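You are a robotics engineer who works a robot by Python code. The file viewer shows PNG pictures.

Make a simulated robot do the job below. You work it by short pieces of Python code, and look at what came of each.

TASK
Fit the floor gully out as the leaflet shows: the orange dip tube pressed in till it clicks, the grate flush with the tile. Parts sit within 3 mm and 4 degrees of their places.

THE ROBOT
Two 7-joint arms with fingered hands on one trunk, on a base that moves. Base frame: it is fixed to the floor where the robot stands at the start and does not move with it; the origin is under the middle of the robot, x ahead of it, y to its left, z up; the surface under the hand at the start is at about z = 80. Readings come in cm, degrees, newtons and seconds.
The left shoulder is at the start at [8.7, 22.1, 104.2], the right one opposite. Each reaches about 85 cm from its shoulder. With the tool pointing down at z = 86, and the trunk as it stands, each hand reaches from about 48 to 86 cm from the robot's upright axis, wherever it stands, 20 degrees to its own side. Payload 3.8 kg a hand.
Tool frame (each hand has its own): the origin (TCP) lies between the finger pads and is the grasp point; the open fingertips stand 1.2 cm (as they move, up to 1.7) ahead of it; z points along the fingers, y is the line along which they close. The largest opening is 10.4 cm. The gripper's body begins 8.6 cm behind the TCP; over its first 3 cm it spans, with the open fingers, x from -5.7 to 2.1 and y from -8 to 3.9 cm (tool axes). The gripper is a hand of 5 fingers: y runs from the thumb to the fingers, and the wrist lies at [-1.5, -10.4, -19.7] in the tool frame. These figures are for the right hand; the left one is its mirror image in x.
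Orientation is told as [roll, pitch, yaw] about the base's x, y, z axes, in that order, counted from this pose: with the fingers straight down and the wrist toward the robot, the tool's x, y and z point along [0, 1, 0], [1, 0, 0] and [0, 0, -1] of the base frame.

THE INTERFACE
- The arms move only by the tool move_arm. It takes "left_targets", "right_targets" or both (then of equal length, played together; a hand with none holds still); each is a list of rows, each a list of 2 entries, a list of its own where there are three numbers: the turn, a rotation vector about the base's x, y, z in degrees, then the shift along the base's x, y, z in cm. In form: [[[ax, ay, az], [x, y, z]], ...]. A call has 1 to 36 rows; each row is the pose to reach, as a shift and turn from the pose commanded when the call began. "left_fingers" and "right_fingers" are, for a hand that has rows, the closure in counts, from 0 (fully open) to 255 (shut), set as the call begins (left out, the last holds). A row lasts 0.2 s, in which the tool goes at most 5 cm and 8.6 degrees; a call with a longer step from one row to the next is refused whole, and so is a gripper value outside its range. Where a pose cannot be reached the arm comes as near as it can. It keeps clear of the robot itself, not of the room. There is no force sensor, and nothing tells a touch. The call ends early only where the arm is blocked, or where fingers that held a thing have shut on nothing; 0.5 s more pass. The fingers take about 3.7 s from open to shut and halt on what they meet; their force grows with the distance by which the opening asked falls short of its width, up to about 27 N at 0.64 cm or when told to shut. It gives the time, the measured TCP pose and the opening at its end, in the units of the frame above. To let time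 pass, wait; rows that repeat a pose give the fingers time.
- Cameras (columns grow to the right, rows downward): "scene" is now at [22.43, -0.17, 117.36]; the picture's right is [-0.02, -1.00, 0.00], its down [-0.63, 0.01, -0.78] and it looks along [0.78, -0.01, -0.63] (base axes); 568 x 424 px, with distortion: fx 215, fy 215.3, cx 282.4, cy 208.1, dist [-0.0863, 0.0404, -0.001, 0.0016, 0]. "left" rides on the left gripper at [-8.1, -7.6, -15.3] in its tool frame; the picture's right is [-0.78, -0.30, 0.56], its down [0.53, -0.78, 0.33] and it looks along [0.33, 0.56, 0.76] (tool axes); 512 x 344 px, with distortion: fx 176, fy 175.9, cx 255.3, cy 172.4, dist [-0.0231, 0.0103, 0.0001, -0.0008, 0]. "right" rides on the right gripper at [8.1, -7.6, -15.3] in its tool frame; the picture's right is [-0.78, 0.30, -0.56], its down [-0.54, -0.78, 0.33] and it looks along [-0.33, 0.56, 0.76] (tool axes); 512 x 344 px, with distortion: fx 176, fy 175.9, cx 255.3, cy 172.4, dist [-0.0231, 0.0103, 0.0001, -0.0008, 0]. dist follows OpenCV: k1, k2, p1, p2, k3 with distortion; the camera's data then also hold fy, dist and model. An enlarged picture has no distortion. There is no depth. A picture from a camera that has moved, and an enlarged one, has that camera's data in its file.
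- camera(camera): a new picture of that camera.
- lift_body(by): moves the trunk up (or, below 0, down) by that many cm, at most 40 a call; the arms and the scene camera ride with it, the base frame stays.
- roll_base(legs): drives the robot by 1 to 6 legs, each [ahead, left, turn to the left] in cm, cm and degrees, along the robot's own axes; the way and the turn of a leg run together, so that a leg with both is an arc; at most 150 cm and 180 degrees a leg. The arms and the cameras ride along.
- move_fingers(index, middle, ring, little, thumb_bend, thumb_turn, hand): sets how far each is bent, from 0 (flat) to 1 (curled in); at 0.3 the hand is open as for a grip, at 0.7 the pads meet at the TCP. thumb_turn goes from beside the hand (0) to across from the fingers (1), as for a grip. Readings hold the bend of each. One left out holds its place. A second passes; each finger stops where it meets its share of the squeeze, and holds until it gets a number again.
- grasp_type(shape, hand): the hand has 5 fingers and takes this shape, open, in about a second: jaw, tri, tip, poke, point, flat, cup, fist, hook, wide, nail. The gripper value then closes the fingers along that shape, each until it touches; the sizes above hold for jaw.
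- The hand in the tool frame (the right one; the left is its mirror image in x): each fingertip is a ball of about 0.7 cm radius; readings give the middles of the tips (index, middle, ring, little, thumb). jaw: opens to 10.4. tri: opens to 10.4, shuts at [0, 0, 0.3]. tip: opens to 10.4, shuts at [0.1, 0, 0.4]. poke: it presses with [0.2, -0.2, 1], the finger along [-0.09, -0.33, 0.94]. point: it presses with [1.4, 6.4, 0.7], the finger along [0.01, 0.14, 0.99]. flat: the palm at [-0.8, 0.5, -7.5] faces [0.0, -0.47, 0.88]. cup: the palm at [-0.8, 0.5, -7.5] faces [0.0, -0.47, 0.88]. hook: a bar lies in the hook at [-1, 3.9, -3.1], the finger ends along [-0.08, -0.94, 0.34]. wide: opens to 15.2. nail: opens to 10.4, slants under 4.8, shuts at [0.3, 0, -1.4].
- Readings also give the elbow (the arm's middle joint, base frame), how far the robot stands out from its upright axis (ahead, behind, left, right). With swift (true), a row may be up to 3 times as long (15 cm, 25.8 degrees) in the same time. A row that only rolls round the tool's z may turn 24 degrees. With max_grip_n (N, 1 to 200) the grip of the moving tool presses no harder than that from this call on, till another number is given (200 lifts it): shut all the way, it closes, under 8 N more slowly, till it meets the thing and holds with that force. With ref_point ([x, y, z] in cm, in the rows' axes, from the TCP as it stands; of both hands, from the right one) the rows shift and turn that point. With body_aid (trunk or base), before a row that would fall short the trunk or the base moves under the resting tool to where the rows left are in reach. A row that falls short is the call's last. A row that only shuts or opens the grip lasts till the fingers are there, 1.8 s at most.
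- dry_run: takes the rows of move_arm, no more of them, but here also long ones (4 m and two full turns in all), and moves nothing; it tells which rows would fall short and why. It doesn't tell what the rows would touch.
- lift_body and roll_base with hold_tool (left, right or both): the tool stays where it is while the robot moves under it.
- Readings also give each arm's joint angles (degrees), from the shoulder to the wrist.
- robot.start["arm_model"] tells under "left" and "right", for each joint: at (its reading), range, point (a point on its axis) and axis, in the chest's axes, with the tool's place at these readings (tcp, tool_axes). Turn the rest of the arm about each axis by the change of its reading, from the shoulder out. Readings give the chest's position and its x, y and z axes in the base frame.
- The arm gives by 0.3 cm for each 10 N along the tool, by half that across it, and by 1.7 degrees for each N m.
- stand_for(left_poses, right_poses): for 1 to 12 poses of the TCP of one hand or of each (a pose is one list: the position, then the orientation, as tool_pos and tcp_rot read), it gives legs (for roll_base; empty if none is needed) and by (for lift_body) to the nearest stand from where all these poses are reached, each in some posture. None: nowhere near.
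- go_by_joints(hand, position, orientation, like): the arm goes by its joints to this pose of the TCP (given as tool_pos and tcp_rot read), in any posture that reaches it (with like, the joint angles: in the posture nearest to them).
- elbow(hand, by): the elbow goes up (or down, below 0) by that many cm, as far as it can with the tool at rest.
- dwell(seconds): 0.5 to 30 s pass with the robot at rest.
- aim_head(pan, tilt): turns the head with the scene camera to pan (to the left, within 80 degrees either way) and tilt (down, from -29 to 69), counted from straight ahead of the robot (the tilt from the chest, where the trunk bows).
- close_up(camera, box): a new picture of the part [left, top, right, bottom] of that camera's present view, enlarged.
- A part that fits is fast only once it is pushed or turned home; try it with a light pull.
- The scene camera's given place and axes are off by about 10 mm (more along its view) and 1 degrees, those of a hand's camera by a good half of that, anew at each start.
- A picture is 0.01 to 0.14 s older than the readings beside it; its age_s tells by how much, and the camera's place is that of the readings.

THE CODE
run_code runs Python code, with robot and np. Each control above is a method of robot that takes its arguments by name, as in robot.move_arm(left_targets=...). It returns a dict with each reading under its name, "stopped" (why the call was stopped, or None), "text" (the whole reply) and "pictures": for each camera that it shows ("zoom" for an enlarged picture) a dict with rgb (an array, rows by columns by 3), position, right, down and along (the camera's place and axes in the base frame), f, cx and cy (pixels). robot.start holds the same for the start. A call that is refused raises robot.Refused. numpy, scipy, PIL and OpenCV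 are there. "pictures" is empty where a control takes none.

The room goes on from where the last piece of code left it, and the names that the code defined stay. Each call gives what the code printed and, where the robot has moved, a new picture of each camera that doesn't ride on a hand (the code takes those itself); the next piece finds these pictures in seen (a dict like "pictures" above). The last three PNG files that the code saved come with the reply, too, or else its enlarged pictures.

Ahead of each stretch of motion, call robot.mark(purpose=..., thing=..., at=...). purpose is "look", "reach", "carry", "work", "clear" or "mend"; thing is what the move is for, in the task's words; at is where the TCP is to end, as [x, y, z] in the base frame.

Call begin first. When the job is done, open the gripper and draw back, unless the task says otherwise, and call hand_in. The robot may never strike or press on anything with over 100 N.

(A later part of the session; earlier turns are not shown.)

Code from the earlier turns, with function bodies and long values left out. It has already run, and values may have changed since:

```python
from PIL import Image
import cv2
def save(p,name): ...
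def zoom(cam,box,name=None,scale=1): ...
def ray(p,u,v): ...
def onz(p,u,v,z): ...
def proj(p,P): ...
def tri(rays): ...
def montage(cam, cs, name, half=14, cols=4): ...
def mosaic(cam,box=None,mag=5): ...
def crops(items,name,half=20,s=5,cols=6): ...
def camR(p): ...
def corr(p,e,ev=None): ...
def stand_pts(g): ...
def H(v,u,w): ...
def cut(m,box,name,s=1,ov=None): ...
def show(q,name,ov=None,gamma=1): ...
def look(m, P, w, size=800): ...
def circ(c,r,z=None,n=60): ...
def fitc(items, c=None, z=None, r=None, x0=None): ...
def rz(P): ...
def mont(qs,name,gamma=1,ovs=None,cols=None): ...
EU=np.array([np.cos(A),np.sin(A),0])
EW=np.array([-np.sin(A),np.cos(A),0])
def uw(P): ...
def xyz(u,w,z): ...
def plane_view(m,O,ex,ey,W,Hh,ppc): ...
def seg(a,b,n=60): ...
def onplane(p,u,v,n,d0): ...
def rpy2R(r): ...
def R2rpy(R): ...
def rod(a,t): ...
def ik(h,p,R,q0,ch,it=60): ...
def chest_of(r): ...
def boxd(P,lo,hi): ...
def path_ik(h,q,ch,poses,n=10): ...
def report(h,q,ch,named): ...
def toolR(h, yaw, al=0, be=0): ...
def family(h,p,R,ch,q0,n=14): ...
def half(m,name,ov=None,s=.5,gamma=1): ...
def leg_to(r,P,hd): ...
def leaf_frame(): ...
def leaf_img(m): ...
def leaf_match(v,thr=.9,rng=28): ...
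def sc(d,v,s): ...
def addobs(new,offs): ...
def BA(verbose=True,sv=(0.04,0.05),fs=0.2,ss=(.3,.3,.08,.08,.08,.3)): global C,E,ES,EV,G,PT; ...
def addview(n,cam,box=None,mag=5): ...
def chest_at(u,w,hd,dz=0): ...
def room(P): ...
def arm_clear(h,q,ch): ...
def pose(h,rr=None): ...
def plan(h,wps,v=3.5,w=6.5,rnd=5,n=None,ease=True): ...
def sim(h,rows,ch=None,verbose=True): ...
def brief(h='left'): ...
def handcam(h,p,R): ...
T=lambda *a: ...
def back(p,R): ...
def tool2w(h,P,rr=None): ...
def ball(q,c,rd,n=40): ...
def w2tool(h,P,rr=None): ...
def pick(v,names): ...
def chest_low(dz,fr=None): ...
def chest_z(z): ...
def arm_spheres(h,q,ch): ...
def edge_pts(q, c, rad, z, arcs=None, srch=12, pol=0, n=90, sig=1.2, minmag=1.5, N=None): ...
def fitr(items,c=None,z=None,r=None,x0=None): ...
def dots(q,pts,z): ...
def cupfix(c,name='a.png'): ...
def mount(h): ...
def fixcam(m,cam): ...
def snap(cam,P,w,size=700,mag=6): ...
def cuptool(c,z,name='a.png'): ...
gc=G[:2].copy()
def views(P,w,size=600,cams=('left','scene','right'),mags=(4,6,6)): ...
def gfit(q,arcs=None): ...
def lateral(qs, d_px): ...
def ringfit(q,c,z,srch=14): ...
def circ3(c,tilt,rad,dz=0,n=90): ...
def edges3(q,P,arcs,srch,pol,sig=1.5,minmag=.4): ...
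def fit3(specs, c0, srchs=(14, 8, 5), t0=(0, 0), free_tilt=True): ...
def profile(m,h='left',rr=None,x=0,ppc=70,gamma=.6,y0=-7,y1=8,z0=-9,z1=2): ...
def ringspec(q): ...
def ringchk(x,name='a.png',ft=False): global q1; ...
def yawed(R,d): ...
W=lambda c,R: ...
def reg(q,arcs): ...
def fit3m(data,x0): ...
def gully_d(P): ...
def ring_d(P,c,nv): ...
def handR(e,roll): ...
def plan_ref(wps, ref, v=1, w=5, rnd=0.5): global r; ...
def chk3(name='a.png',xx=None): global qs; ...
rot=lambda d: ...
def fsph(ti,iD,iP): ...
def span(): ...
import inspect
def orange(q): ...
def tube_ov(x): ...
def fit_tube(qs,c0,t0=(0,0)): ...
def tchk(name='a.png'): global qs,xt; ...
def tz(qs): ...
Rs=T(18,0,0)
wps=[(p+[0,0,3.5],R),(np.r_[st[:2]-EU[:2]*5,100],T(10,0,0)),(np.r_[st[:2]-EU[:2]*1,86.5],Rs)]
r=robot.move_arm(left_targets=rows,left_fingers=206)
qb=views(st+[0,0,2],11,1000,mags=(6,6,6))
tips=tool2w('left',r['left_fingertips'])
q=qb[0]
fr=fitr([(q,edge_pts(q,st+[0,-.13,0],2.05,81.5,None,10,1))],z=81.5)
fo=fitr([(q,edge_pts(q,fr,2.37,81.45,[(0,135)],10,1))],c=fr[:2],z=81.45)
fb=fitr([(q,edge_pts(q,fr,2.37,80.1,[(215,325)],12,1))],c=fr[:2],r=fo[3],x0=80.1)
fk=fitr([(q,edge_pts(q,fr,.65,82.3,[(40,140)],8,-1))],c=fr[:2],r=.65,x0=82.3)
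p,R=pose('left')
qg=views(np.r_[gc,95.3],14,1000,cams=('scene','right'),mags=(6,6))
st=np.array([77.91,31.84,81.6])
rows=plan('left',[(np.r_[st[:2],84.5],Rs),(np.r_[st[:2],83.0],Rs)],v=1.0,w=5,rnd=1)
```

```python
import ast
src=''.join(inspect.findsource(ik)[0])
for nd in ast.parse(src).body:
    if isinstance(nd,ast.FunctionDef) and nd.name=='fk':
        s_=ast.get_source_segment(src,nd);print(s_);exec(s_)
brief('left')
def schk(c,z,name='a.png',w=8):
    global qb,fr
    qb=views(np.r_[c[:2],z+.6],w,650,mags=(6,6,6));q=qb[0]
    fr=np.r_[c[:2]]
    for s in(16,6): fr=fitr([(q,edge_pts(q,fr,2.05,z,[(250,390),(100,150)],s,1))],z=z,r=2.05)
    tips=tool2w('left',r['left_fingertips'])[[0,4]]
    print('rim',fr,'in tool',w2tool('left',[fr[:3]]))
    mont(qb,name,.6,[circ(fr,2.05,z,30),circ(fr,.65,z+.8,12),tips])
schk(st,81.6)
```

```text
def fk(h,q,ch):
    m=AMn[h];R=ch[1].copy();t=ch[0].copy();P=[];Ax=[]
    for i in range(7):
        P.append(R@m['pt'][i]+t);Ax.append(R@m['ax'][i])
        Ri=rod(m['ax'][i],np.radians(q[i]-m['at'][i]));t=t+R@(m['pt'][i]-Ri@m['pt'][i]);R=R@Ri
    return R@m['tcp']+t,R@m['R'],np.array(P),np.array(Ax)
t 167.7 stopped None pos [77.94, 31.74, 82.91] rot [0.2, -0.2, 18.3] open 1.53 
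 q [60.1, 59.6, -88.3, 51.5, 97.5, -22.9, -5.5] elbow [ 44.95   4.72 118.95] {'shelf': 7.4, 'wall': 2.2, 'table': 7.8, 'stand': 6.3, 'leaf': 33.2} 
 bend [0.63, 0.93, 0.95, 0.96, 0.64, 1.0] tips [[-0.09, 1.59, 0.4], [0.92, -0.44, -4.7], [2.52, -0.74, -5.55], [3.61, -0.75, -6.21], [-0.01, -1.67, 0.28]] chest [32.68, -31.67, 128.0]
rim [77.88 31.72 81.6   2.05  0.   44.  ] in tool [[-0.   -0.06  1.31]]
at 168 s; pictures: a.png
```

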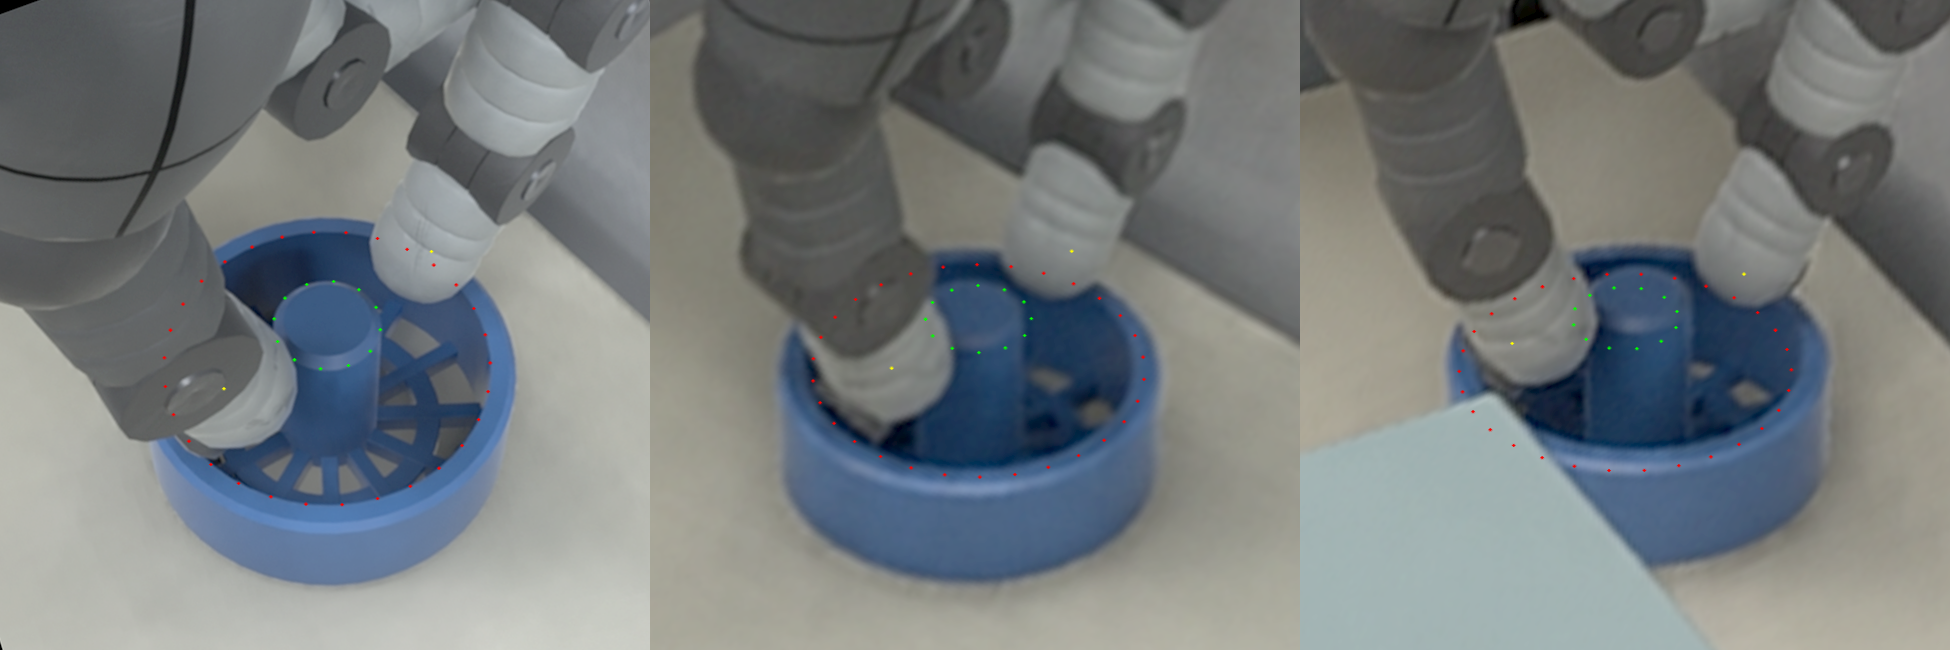

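```python
r=robot.move_arm(left_targets=[[[0,0,0],[0,0,-.3]]])
r=robot.move_arm(left_targets=[[[0,0,0],[0,0,-z]] for z in(.08,.16,.22)],left_fingers=255,max_grip_n=4);brief('left')
schk(st,81.6)
```

```text
t 169.7 stopped None pos [77.97, 31.84, 82.56] rot [0.2, -0.2, 18.4] open 0.55 
 q [59.5, 58.9, -87.8, 50.3, 98.3, -22.7, -6.6] elbow [ 45.1    4.49 118.74] {'shelf': 7.3, 'wall': 2.3, 'table': 7.5, 'stand': 6.3, 'leaf': 33.3} 
 bend [0.66, 0.97, 0.99, 1.0, 0.67, 1.0] tips [[-0.12, 1.18, 0.48], [0.91, -0.27, -5.33], [2.54, -0.72, -6.12], [3.57, -0.77, -6.75], [0.0, -1.38, 0.3]] chest [32.56, -31.69, 128.03]
rim [77.96 31.88 81.6   2.05  0.   42.  ] in tool [[ 0.04 -0.    0.96]]
at 170 s; pictures: scene, a.png
```

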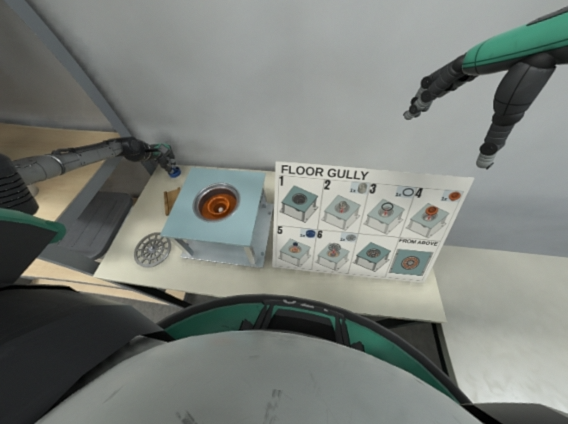

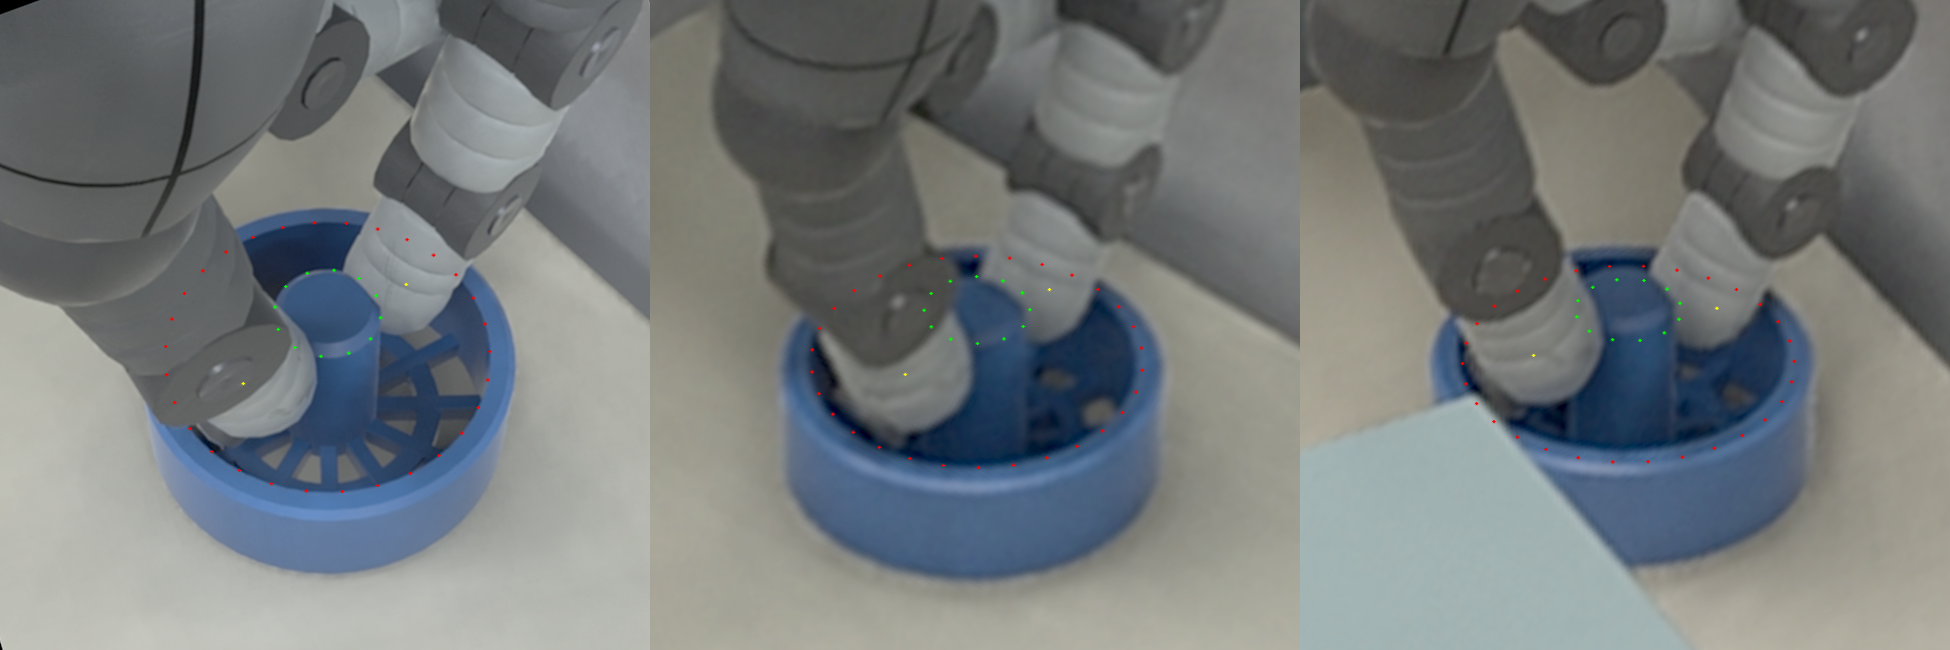

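```python
robot.mark(purpose='carry',thing='blue strainer',at=[gc[0],gc[1],94.7])
r=robot.move_arm(left_targets=[[[0,0,0],[0,0,z]] for z in(-.12,-.18,.1,.6,1.3,2.0)]);brief('left')
p,R=pose('left');schk(p,p[2]-.9)
def fit_st(q,c0): return fit3([(q,2.05,0,[(250,385),(95,125)],1),(q,2.36,-1.59,[(215,325)],0),(q,.64,.8,[(60,130)],-1),(q,2.36,-.06,[(-5,35)],0)],c0,srchs=(10,6,4))
xs=fit_st(qb[0],fr[:3]);print(xs,w2tool('left',[xs[0][:3]]))
```

```text
t 171.2 stopped None pos [77.96, 31.8, 84.45] rot [0.3, -0.2, 18.4] open 0.53 
 q [61.7, 61.9, -88.7, 55.0, 94.1, -24.0, -1.9] elbow [ 44.34   5.44 119.86] {'shelf': 7.3, 'wall': 2.4, 'table': 9.3, 'stand': 7.0, 'leaf': 33.0} 
 bend [0.66, 0.98, 1.0, 1.0, 0.68, 1.0] tips [[-0.12, 1.18, 0.48], [0.88, -0.32, -5.49], [2.37, -0.6, -6.18], [3.55, -0.72, -6.78], [0.0, -1.38, 0.3]] chest [32.6, -31.64, 128.03]
rim [77.91 31.8  83.55  2.05  0.01 37.  ] in tool [[ 0.01 -0.05  0.9 ]]
(array([77.95, 31.85, 83.48,  0.14,  0.81]), 0.007, 89) [[ 0.05 -0.    0.97]]
at 171 s; pictures: scene, a.png
```

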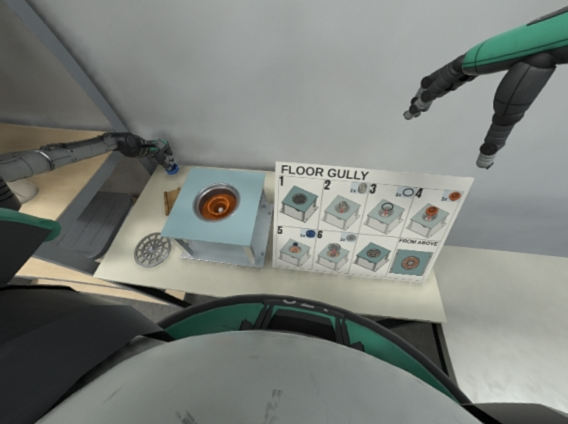

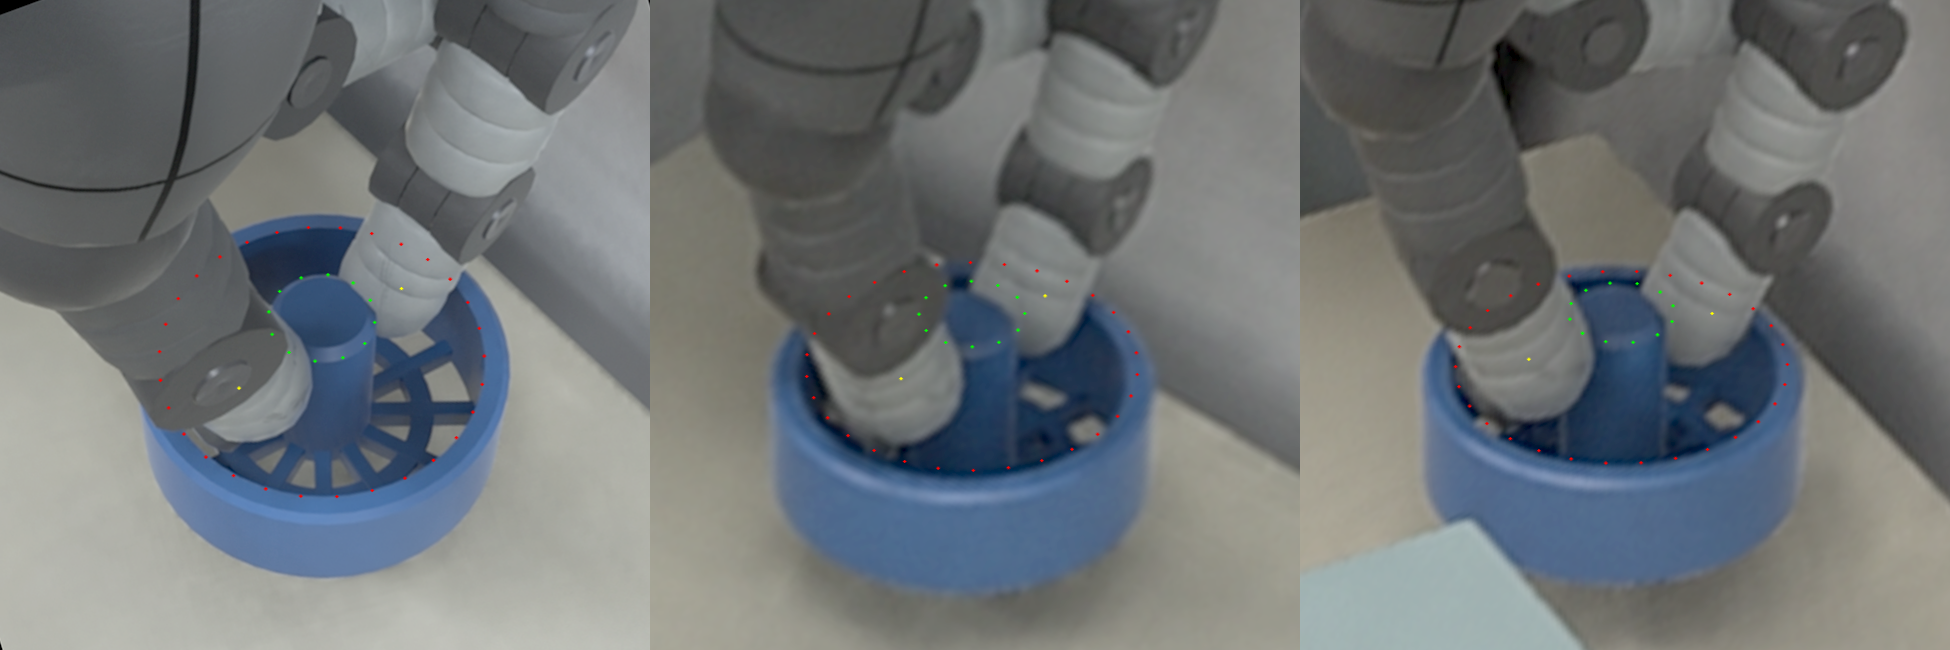

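```python
ts=w2tool('left',[xs[0][:3]])[0]
Rg=T(-42,0,0);pg=np.r_[gc,95.85]-Rg@ts
p,R=pose('left')
rows=plan('left',[(np.r_[p[:2]-EU[:2]*5-EW[:2]*3,101],T(10,0,0)),(np.r_[pg[:2],101.5],Rg),(pg,Rg)],v=2.6,w=5,rnd=[8,3]);sim('left',rows)
r=robot.move_arm(left_targets=rows);brief('left')
qs=views(np.r_[gc,95.3],14,1000,mags=(6,6,6))
c0=tool2w('left',[ts])[0];print(c0)
for q,n in zip(qs,'def'): show(q,n+'.png',[circ(c0,2.05,None,30),circ(c0,2.36,c0[2]-1.59,30),circ(gc,2.9,93.65,40),circ(gc,6.23,G[2],60)],.7)
```

```text
left 21 rows; err 0.0 [ 70.  90. -90. 128.  90. -37. -22.] {'shelf': 6.8, 'wall': 2.6, 'table': 10.1, 'stand': 6.1, 'leaf': 12.1}
t 175.8 stopped None pos [64.53, -0.54, 96.8] rot [-0.5, 0.3, -42.2] open 0.53 
 q [65.8, 89.6, -85.7, 127.5, 90.3, -38.1, -22.0] elbow [ 33.23  10.96 126.74] {'shelf': 7.9, 'wall': 22.2, 'table': 21.6, 'stand': 6.0, 'leaf': 12.1} 
 bend [0.66, 0.98, 1.0, 1.0, 0.68, 1.0] tips [[-0.12, 1.18, 0.48], [0.88, -0.32, -5.49], [2.37, -0.6, -6.18], [3.55, -0.72, -6.78], [0.0, -1.38, 0.3]] chest [32.74, -31.59, 128.07]
[64.55 -0.51 95.83]
at 176 s; pictures: scene, d.png, e.png, f.png
```

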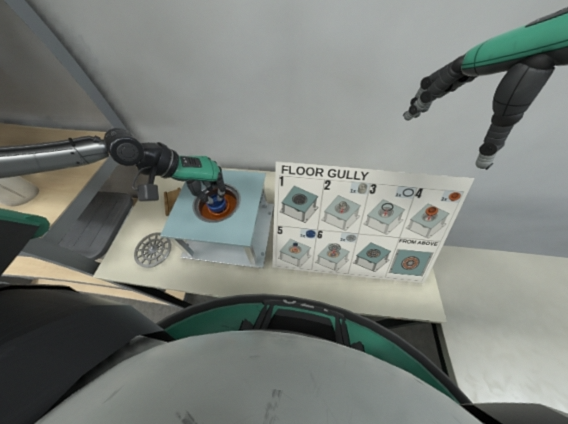

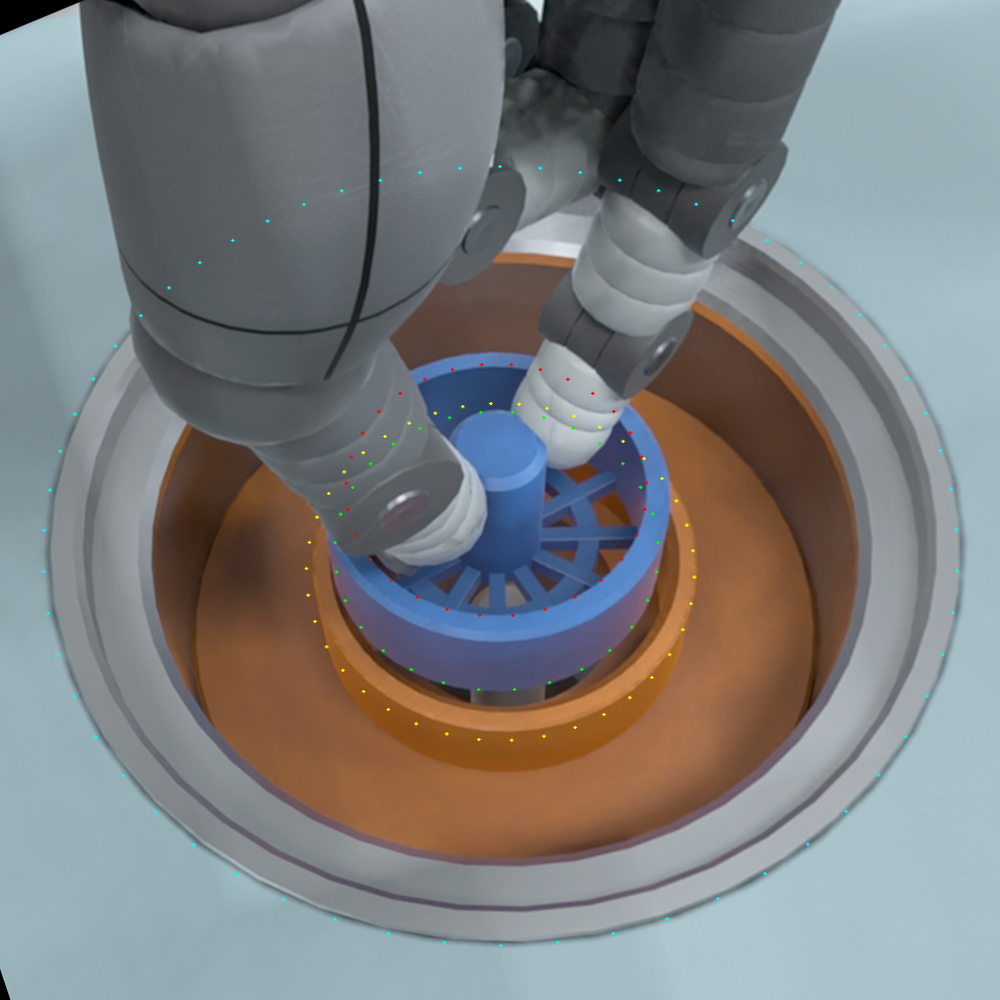

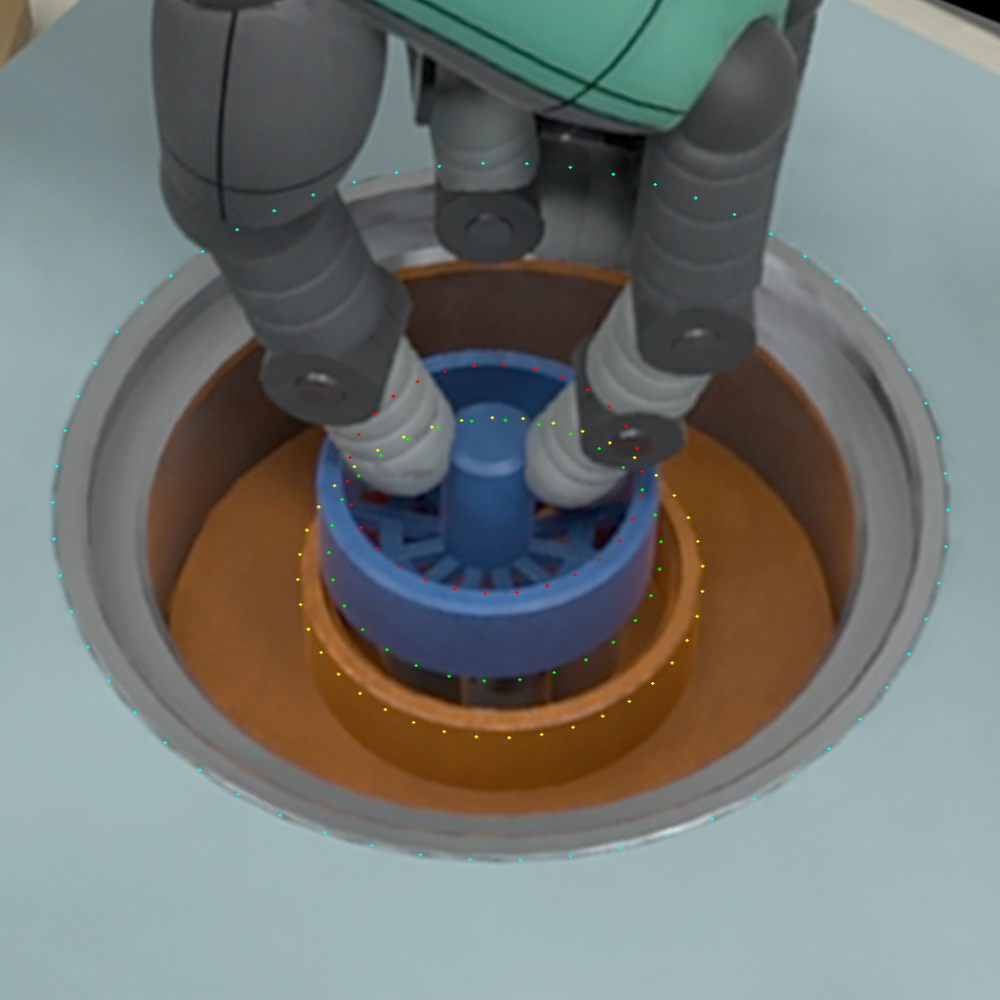

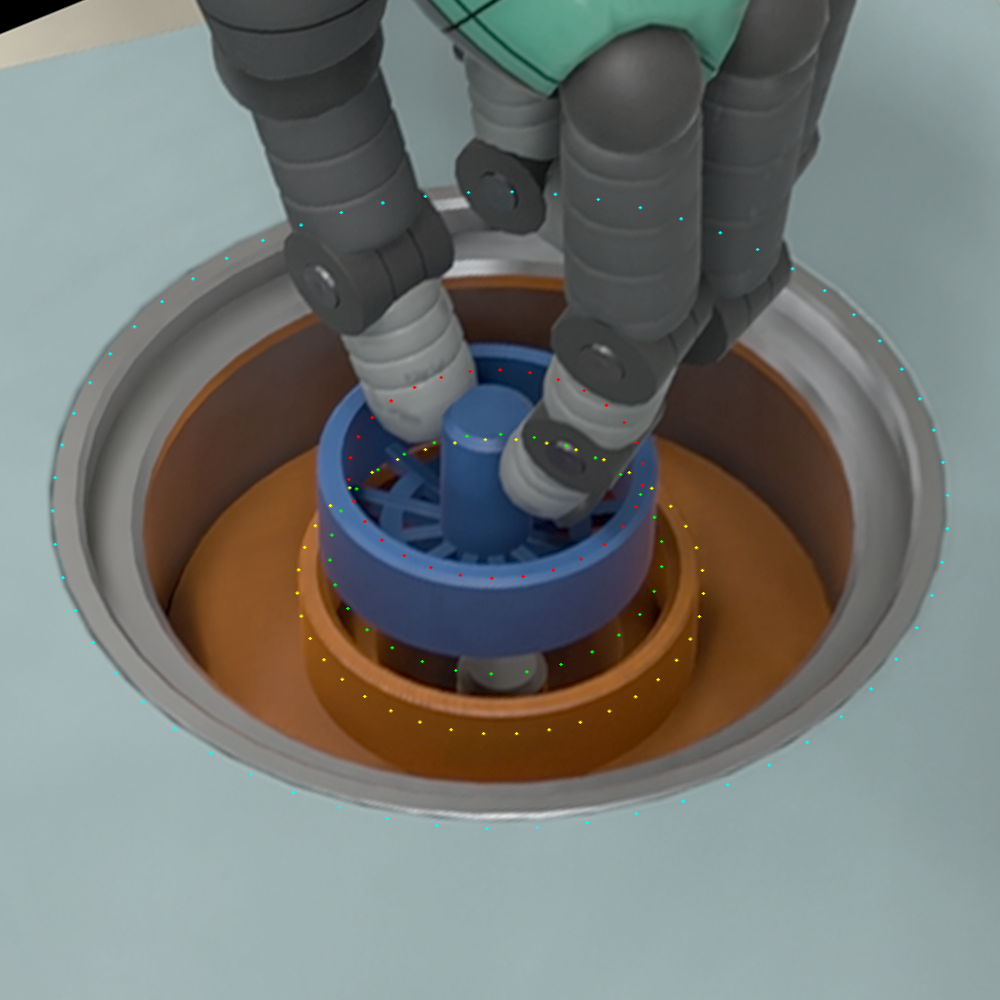

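```python
o,e=lateral(qs,[-.127,-.186,-.143]);print(o,e)
d=np.r_[-o,0]
rows=[[[0,0,0],(d*k+[0,0,-z]).round(3).tolist()] for k,z in((.7,.1),(1,.25),(1,.5),(1,.8),(1,1.1),(1,1.4),(1,1.7),(1,1.95))]
r=robot.move_arm(left_targets=rows);brief('left')
qs=views(np.r_[gc,95.3],14,1000,mags=(6,6,6))
print(reg(qs[1],[(150,350)]),reg(qs[2],[(130,360),(0,15)]))
c0=tool2w('left',[ts])[0];print(c0)
for q,n in zip(qs,'def'): show(q,n+'.png',[circ(gc,2.05,93.8,30),circ(gc,6.23,G[2],60)],.7)
```

```text
[-0.14  0.12] [-0.    0.01 -0.  ]
t 177.6 stopped None pos [64.63, -0.67, 94.79] rot [-0.5, 0.2, -42.2] open 0.53 
 q [63.9, 87.8, -87.0, 125.8, 88.0, -35.5, -21.7] elbow [ 34.34  11.48 126.07] {'shelf': 7.6, 'wall': 22.1, 'table': 19.7, 'stand': 4.1, 'leaf': 11.8} 
 bend [0.66, 0.98, 1.0, 1.0, 0.68, 1.0] tips [[-0.16, 1.15, 0.4], [0.88, -0.32, -5.49], [2.37, -0.6, -6.18], [3.55, -0.72, -6.78], [0.0, -1.38, 0.3]] chest [32.74, -31.59, 128.07]
[ 0.02 -0.02  0.01 51.  ] [-0.01  0.17  0.01 65.  ]
[64.65 -0.64 93.82]
at 178 s; pictures: scene, d.png, e.png, f.png
```

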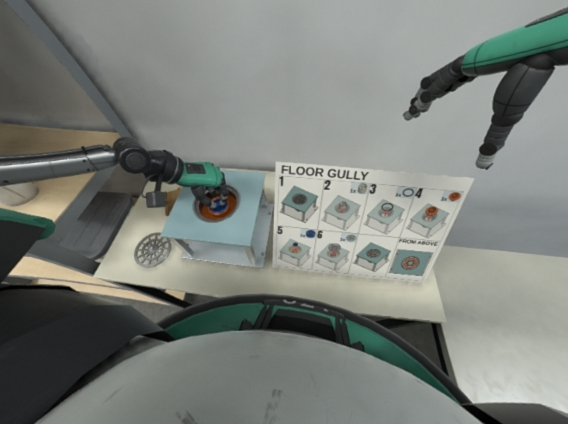

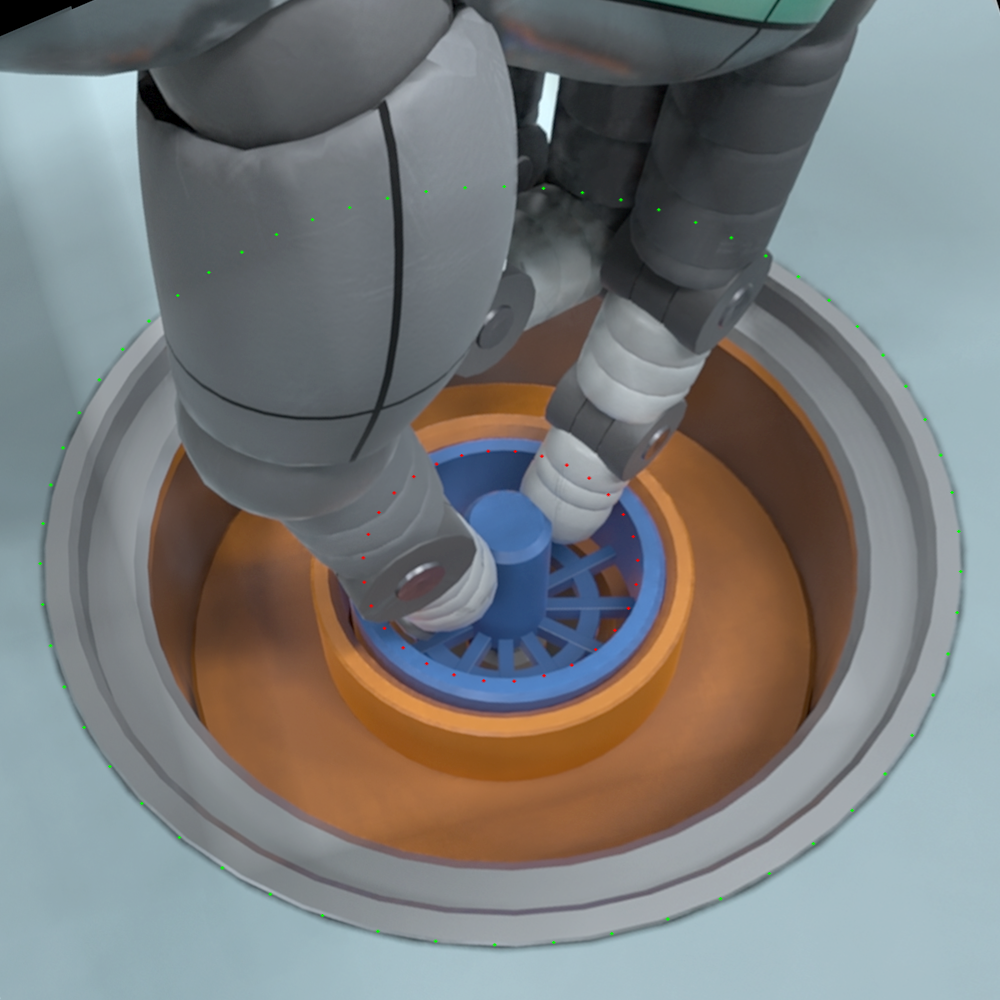

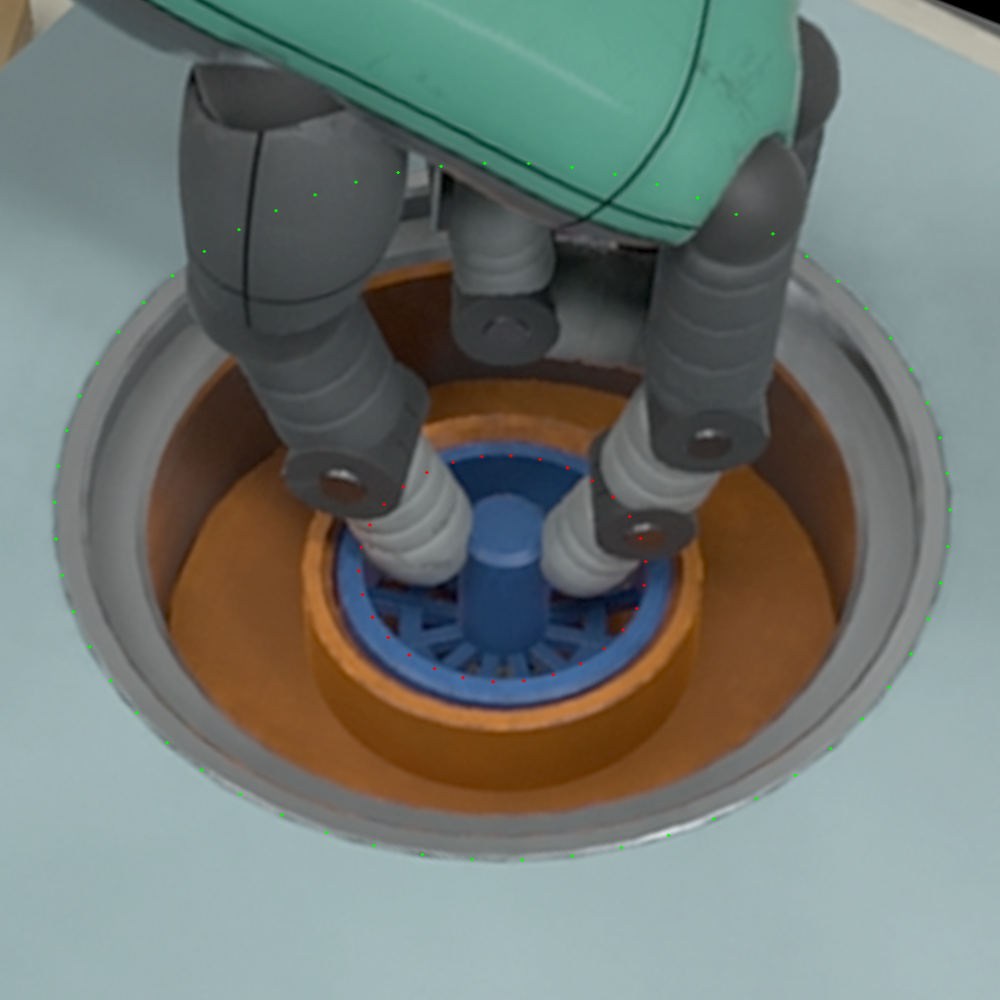

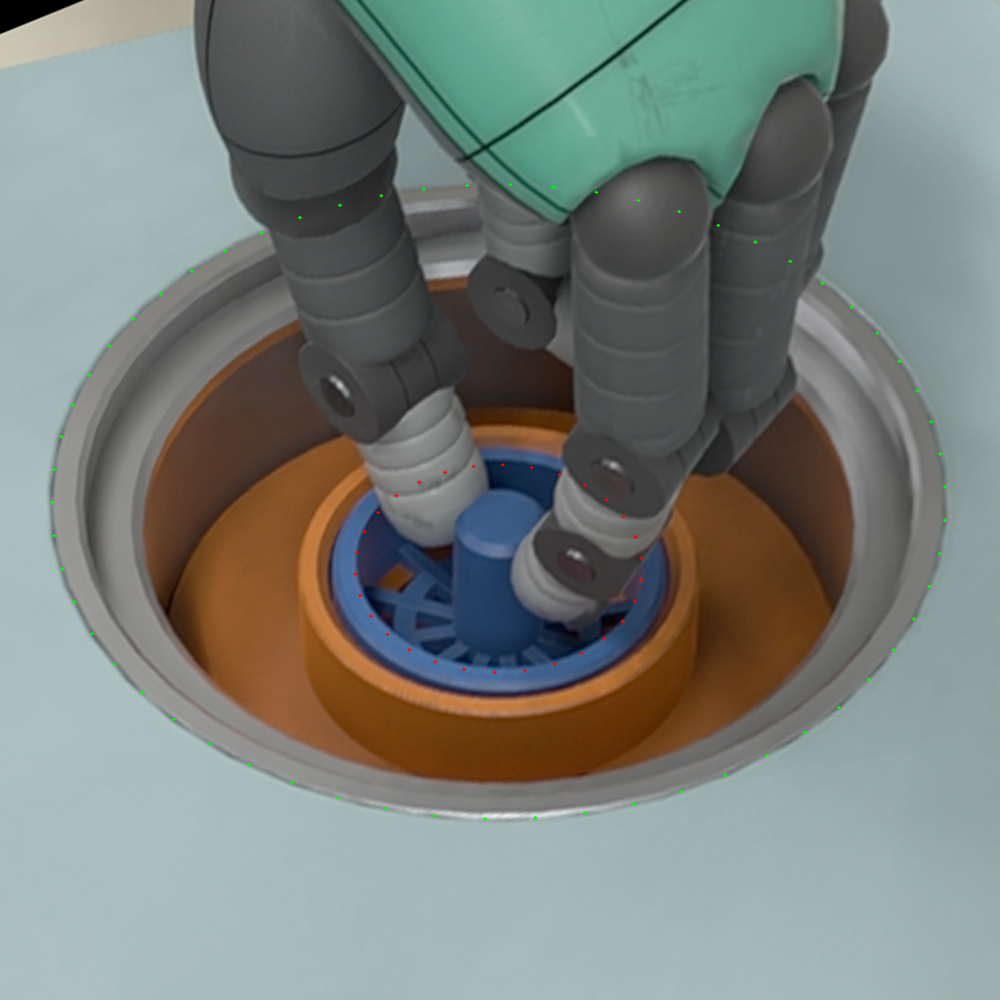

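```python
gr=np.array([49.5,18.3,80.6]);print(uw(gr))
qr=views(gr,14,900,cams=('scene','right'),mags=(6,6))
mont(qr,'a.png',.8,[circ(gr,5.67,80.6,60),circ(gr,.66,81.85,12)])
p,R=pose('left')
for yw in (-55,-42,-30,-15):
    Rr=T(yw,0,0)
    wps=[(p+[0,0,6],R),(np.r_[gr[:2],101],Rr),(np.r_[gr[:2],81.9],Rr)]
    rows=plan('left',wps,v=3.5,w=7.5,rnd=[3,5]);print(yw);q=sim('left',rows);print(robot.dry_run(left_targets=rows)['text'][:300])
```

```text
[52.61  4.21 80.6 ]
-55
left 16 rows; err 0.0 [  72.   96. -120.   93.  147.  -42. -115.] {'shelf': 3.9, 'wall': 22.1, 'table': 6.8, 'stand': 5.2, 'leaf': 11.8}
every row is in reach
left fingertips at the last pose, as now bent (base frame): [[50.1, 17.3, 81.6], [50.1, 19.0, 87.5], [51.2, 20.1, 88.2], [52.1, 20.9, 88.8], [48.8, 19.3, 81.7]]
-42
left 16 rows; err 0.0 [  80.  101. -128.   97.  147.  -34. -107.] {'shelf': 4.6, 'wall': 22.1, 'table': 6.8, 'stand': 5.2, 'leaf': 11.8}
every row is in reach
left fingertips at the last pose, as now bent (base frame): [[50.3, 17.5, 81.6], [49.9, 19.1, 87.5], [50.7, 20.4, 88.2], [51.4, 21.4, 88.8], [48.6, 19.1, 81.7]]
-30
left 16 rows; err 0.0 [  87.  106. -134.  101.  142.  -26.  -96.] {'shelf': 5.6, 'wall': 22.1, 'table': 6.8, 'stand': 5.2, 'leaf': 11.8}
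every row is in reach
left fingertips at the last pose, as now bent (base frame): [[50.5, 17.6, 81.6], [49.8, 19.2, 87.5], [50.2, 20.6, 88.2], [50.8, 21.7, 88.8], [48.4, 18.9, 81.7]]
-15
left 16 rows; err 0.0 [  90.  110. -137.  107.  130.  -16.  -75.] {'shelf': 7.4, 'wall': 22.1, 'table': 6.8, 'stand': 5.2, 'leaf': 11.8}
every row is in reach
left fingertips at the last pose, as now bent (base frame): [[50.6, 17.9, 81.6], [49.5, 19.2, 87.5], [49.6, 20.7, 88.2], [49.8, 21.9, 88.8], [48.3, 18.6, 81.7]]
at 178 s; pictures: scene, a.png
```

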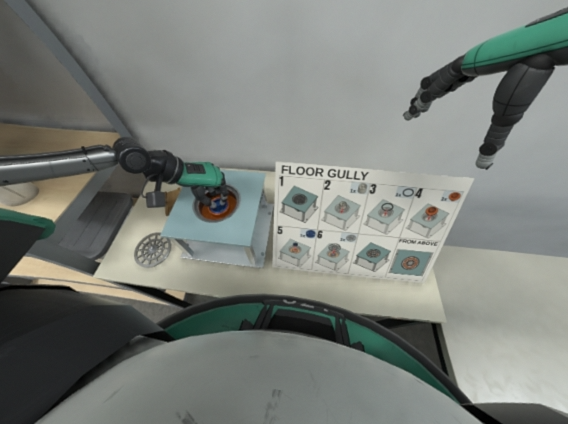

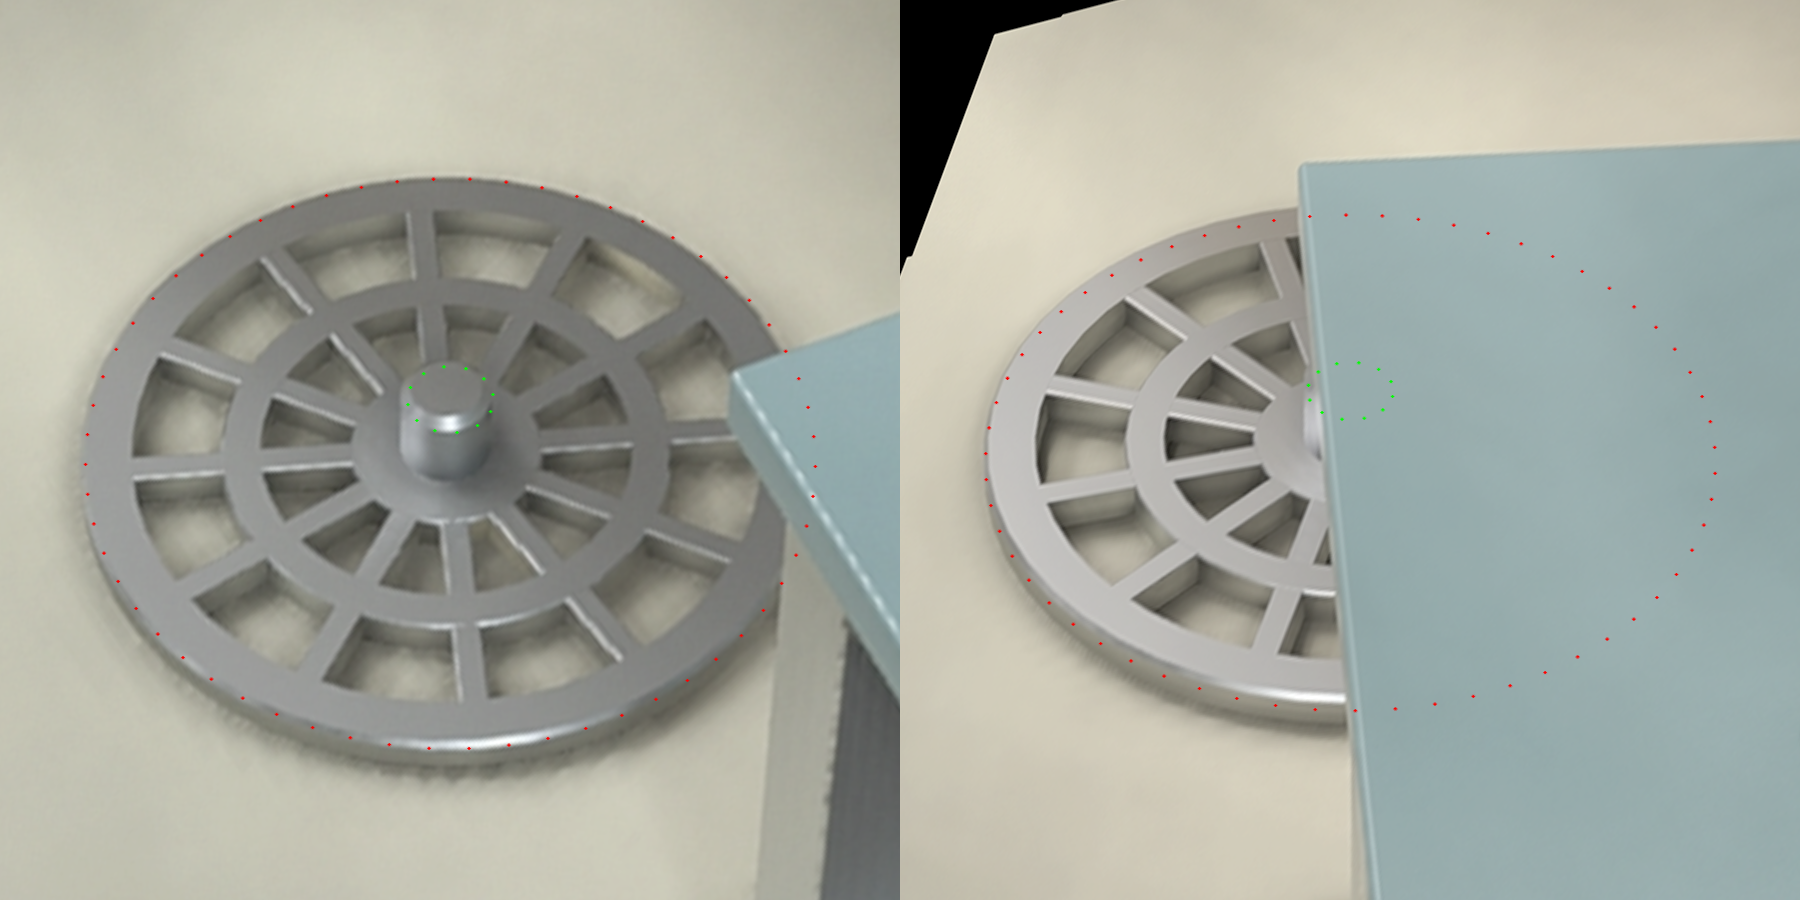

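```python
m=mosaic('scene',[380,240,440,285],6);im=m['rgb'];print(im.shape)
z=robot.close_up(camera='scene',box=[384,244,434,281])['pictures']['zoom']['rgb'];print(z.shape)
c=z.astype(int);mk=((c[...,1]-c[...,0]>18)&(c[...,2]-c[...,0]>12)).astype(np.uint8)
cn=max(cv2.findContours(mk,cv2.RETR_EXTERNAL,cv2.CHAIN_APPROX_SIMPLE)[0],key=cv2.contourArea);ap=cv2.approxPolyDP(cv2.convexHull(cn),15,True)[:,0].astype(np.float32);print(ap)
cc=ap.mean(0);ap=ap[np.argsort(np.arctan2(ap[:,1]-cc[1],ap[:,0]-cc[0]))]
Hm=cv2.getPerspectiveTransform(ap,np.float32([[0,0],[900,0],[900,900],[0,900]]));Image.fromarray(cv2.warpPerspective(z,Hm,(900,900),flags=cv2.INTER_CUBIC)).save('a.png')
an=[]
for a,b in(((421,213),(471,700)),((134,467),(725,429)),((273,253),(630,650)),((577,233),(309,676))):
    v=onz(qr[0],*a,80.65)-onz(qr[0],*b,80.65);an.append(np.degrees(np.arctan2(v[1],v[0]))%30)
print(an,G[3])
```

```text
(450, 607, 3)
(421, 568, 3)
[[175.  66.]
 [527. 104.]
 [409. 356.]
 [ 81. 318.]]
[np.float64(25.821801398672378), np.float64(25.921824337983992), np.float64(26.260667121879777), np.float64(25.96647979152582)] 15.455163336972042
at 178 s; pictures: a.png
```

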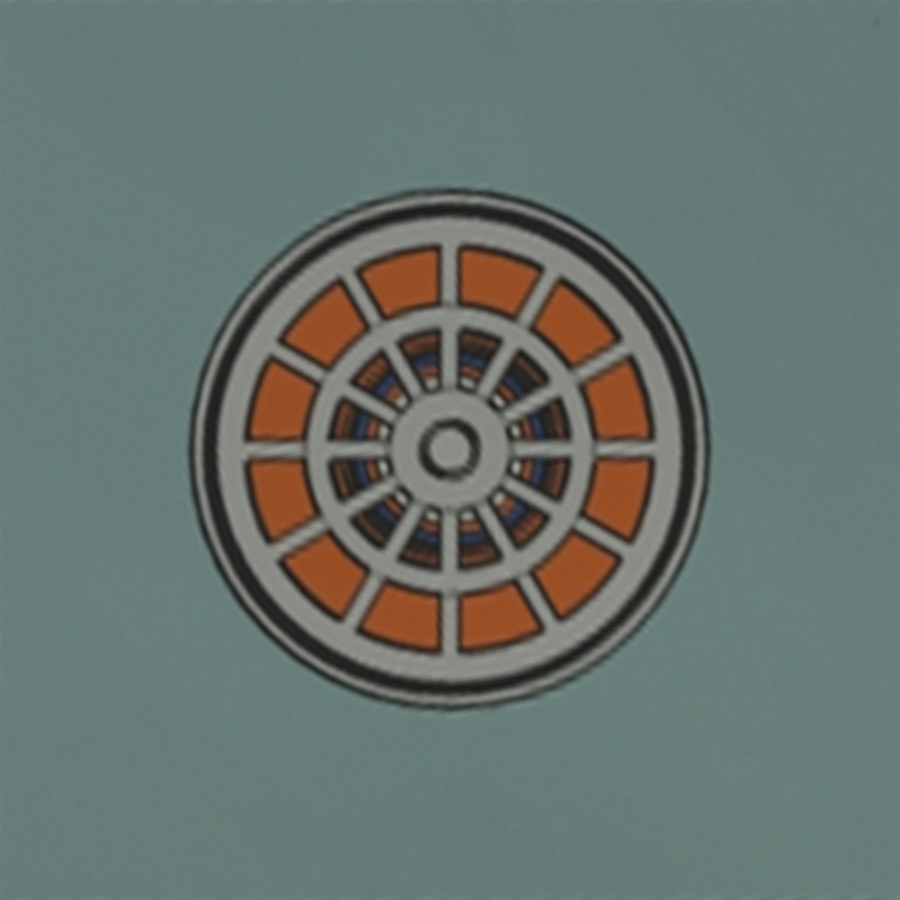

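```python
def top(q,c,z,w,n=800,yaw=G[3]):
    s=np.linspace(-w/2,w/2,n);a=np.radians(yaw);e1=np.array([np.cos(a),np.sin(a),0]);e2=np.array([-np.sin(a),np.cos(a),0])
    P=np.r_[c[:2],z]-s[:,None,None]*e1-s[None,:,None]*e2;uv=proj(q,P.reshape(-1,3)).reshape(n,n,2).astype(np.float32)
    return cv2.remap(show(q,None,[],.6),uv[...,0],uv[...,1],cv2.INTER_CUBIC)
def rays12(im):
    n=im.shape[0]
    for a in np.radians(np.arange(0,360,30)):
        for rr in np.linspace(.15,.48,8)*n: cv2.circle(im,(int(n/2+rr*np.cos(a)),int(n/2+rr*np.sin(a))),2,(255,255,0),-1)
    return im
Image.fromarray(np.hstack([rays12(top(q,gc,92.5,5.5,650)) for q in qs])).save('a.png')
for q,prs in((qs[0],(((549,604),(628,603)),((506,640),(506,674)),((552,583),(612,553)))),(qs[1],(((460,610),(375,598)),((550,610),(635,600))))):
    for a,b in prs:
        v=onz(q,*a,92.5)-onz(q,*b,92.5);print(np.degrees(np.arctan2(v[1],v[0]))%30)
```

```text
7.436761385596483
6.437494160415076
6.734830412117617
11.564506064466002
0.017840507878389644
at 178 s; pictures: a.png
```

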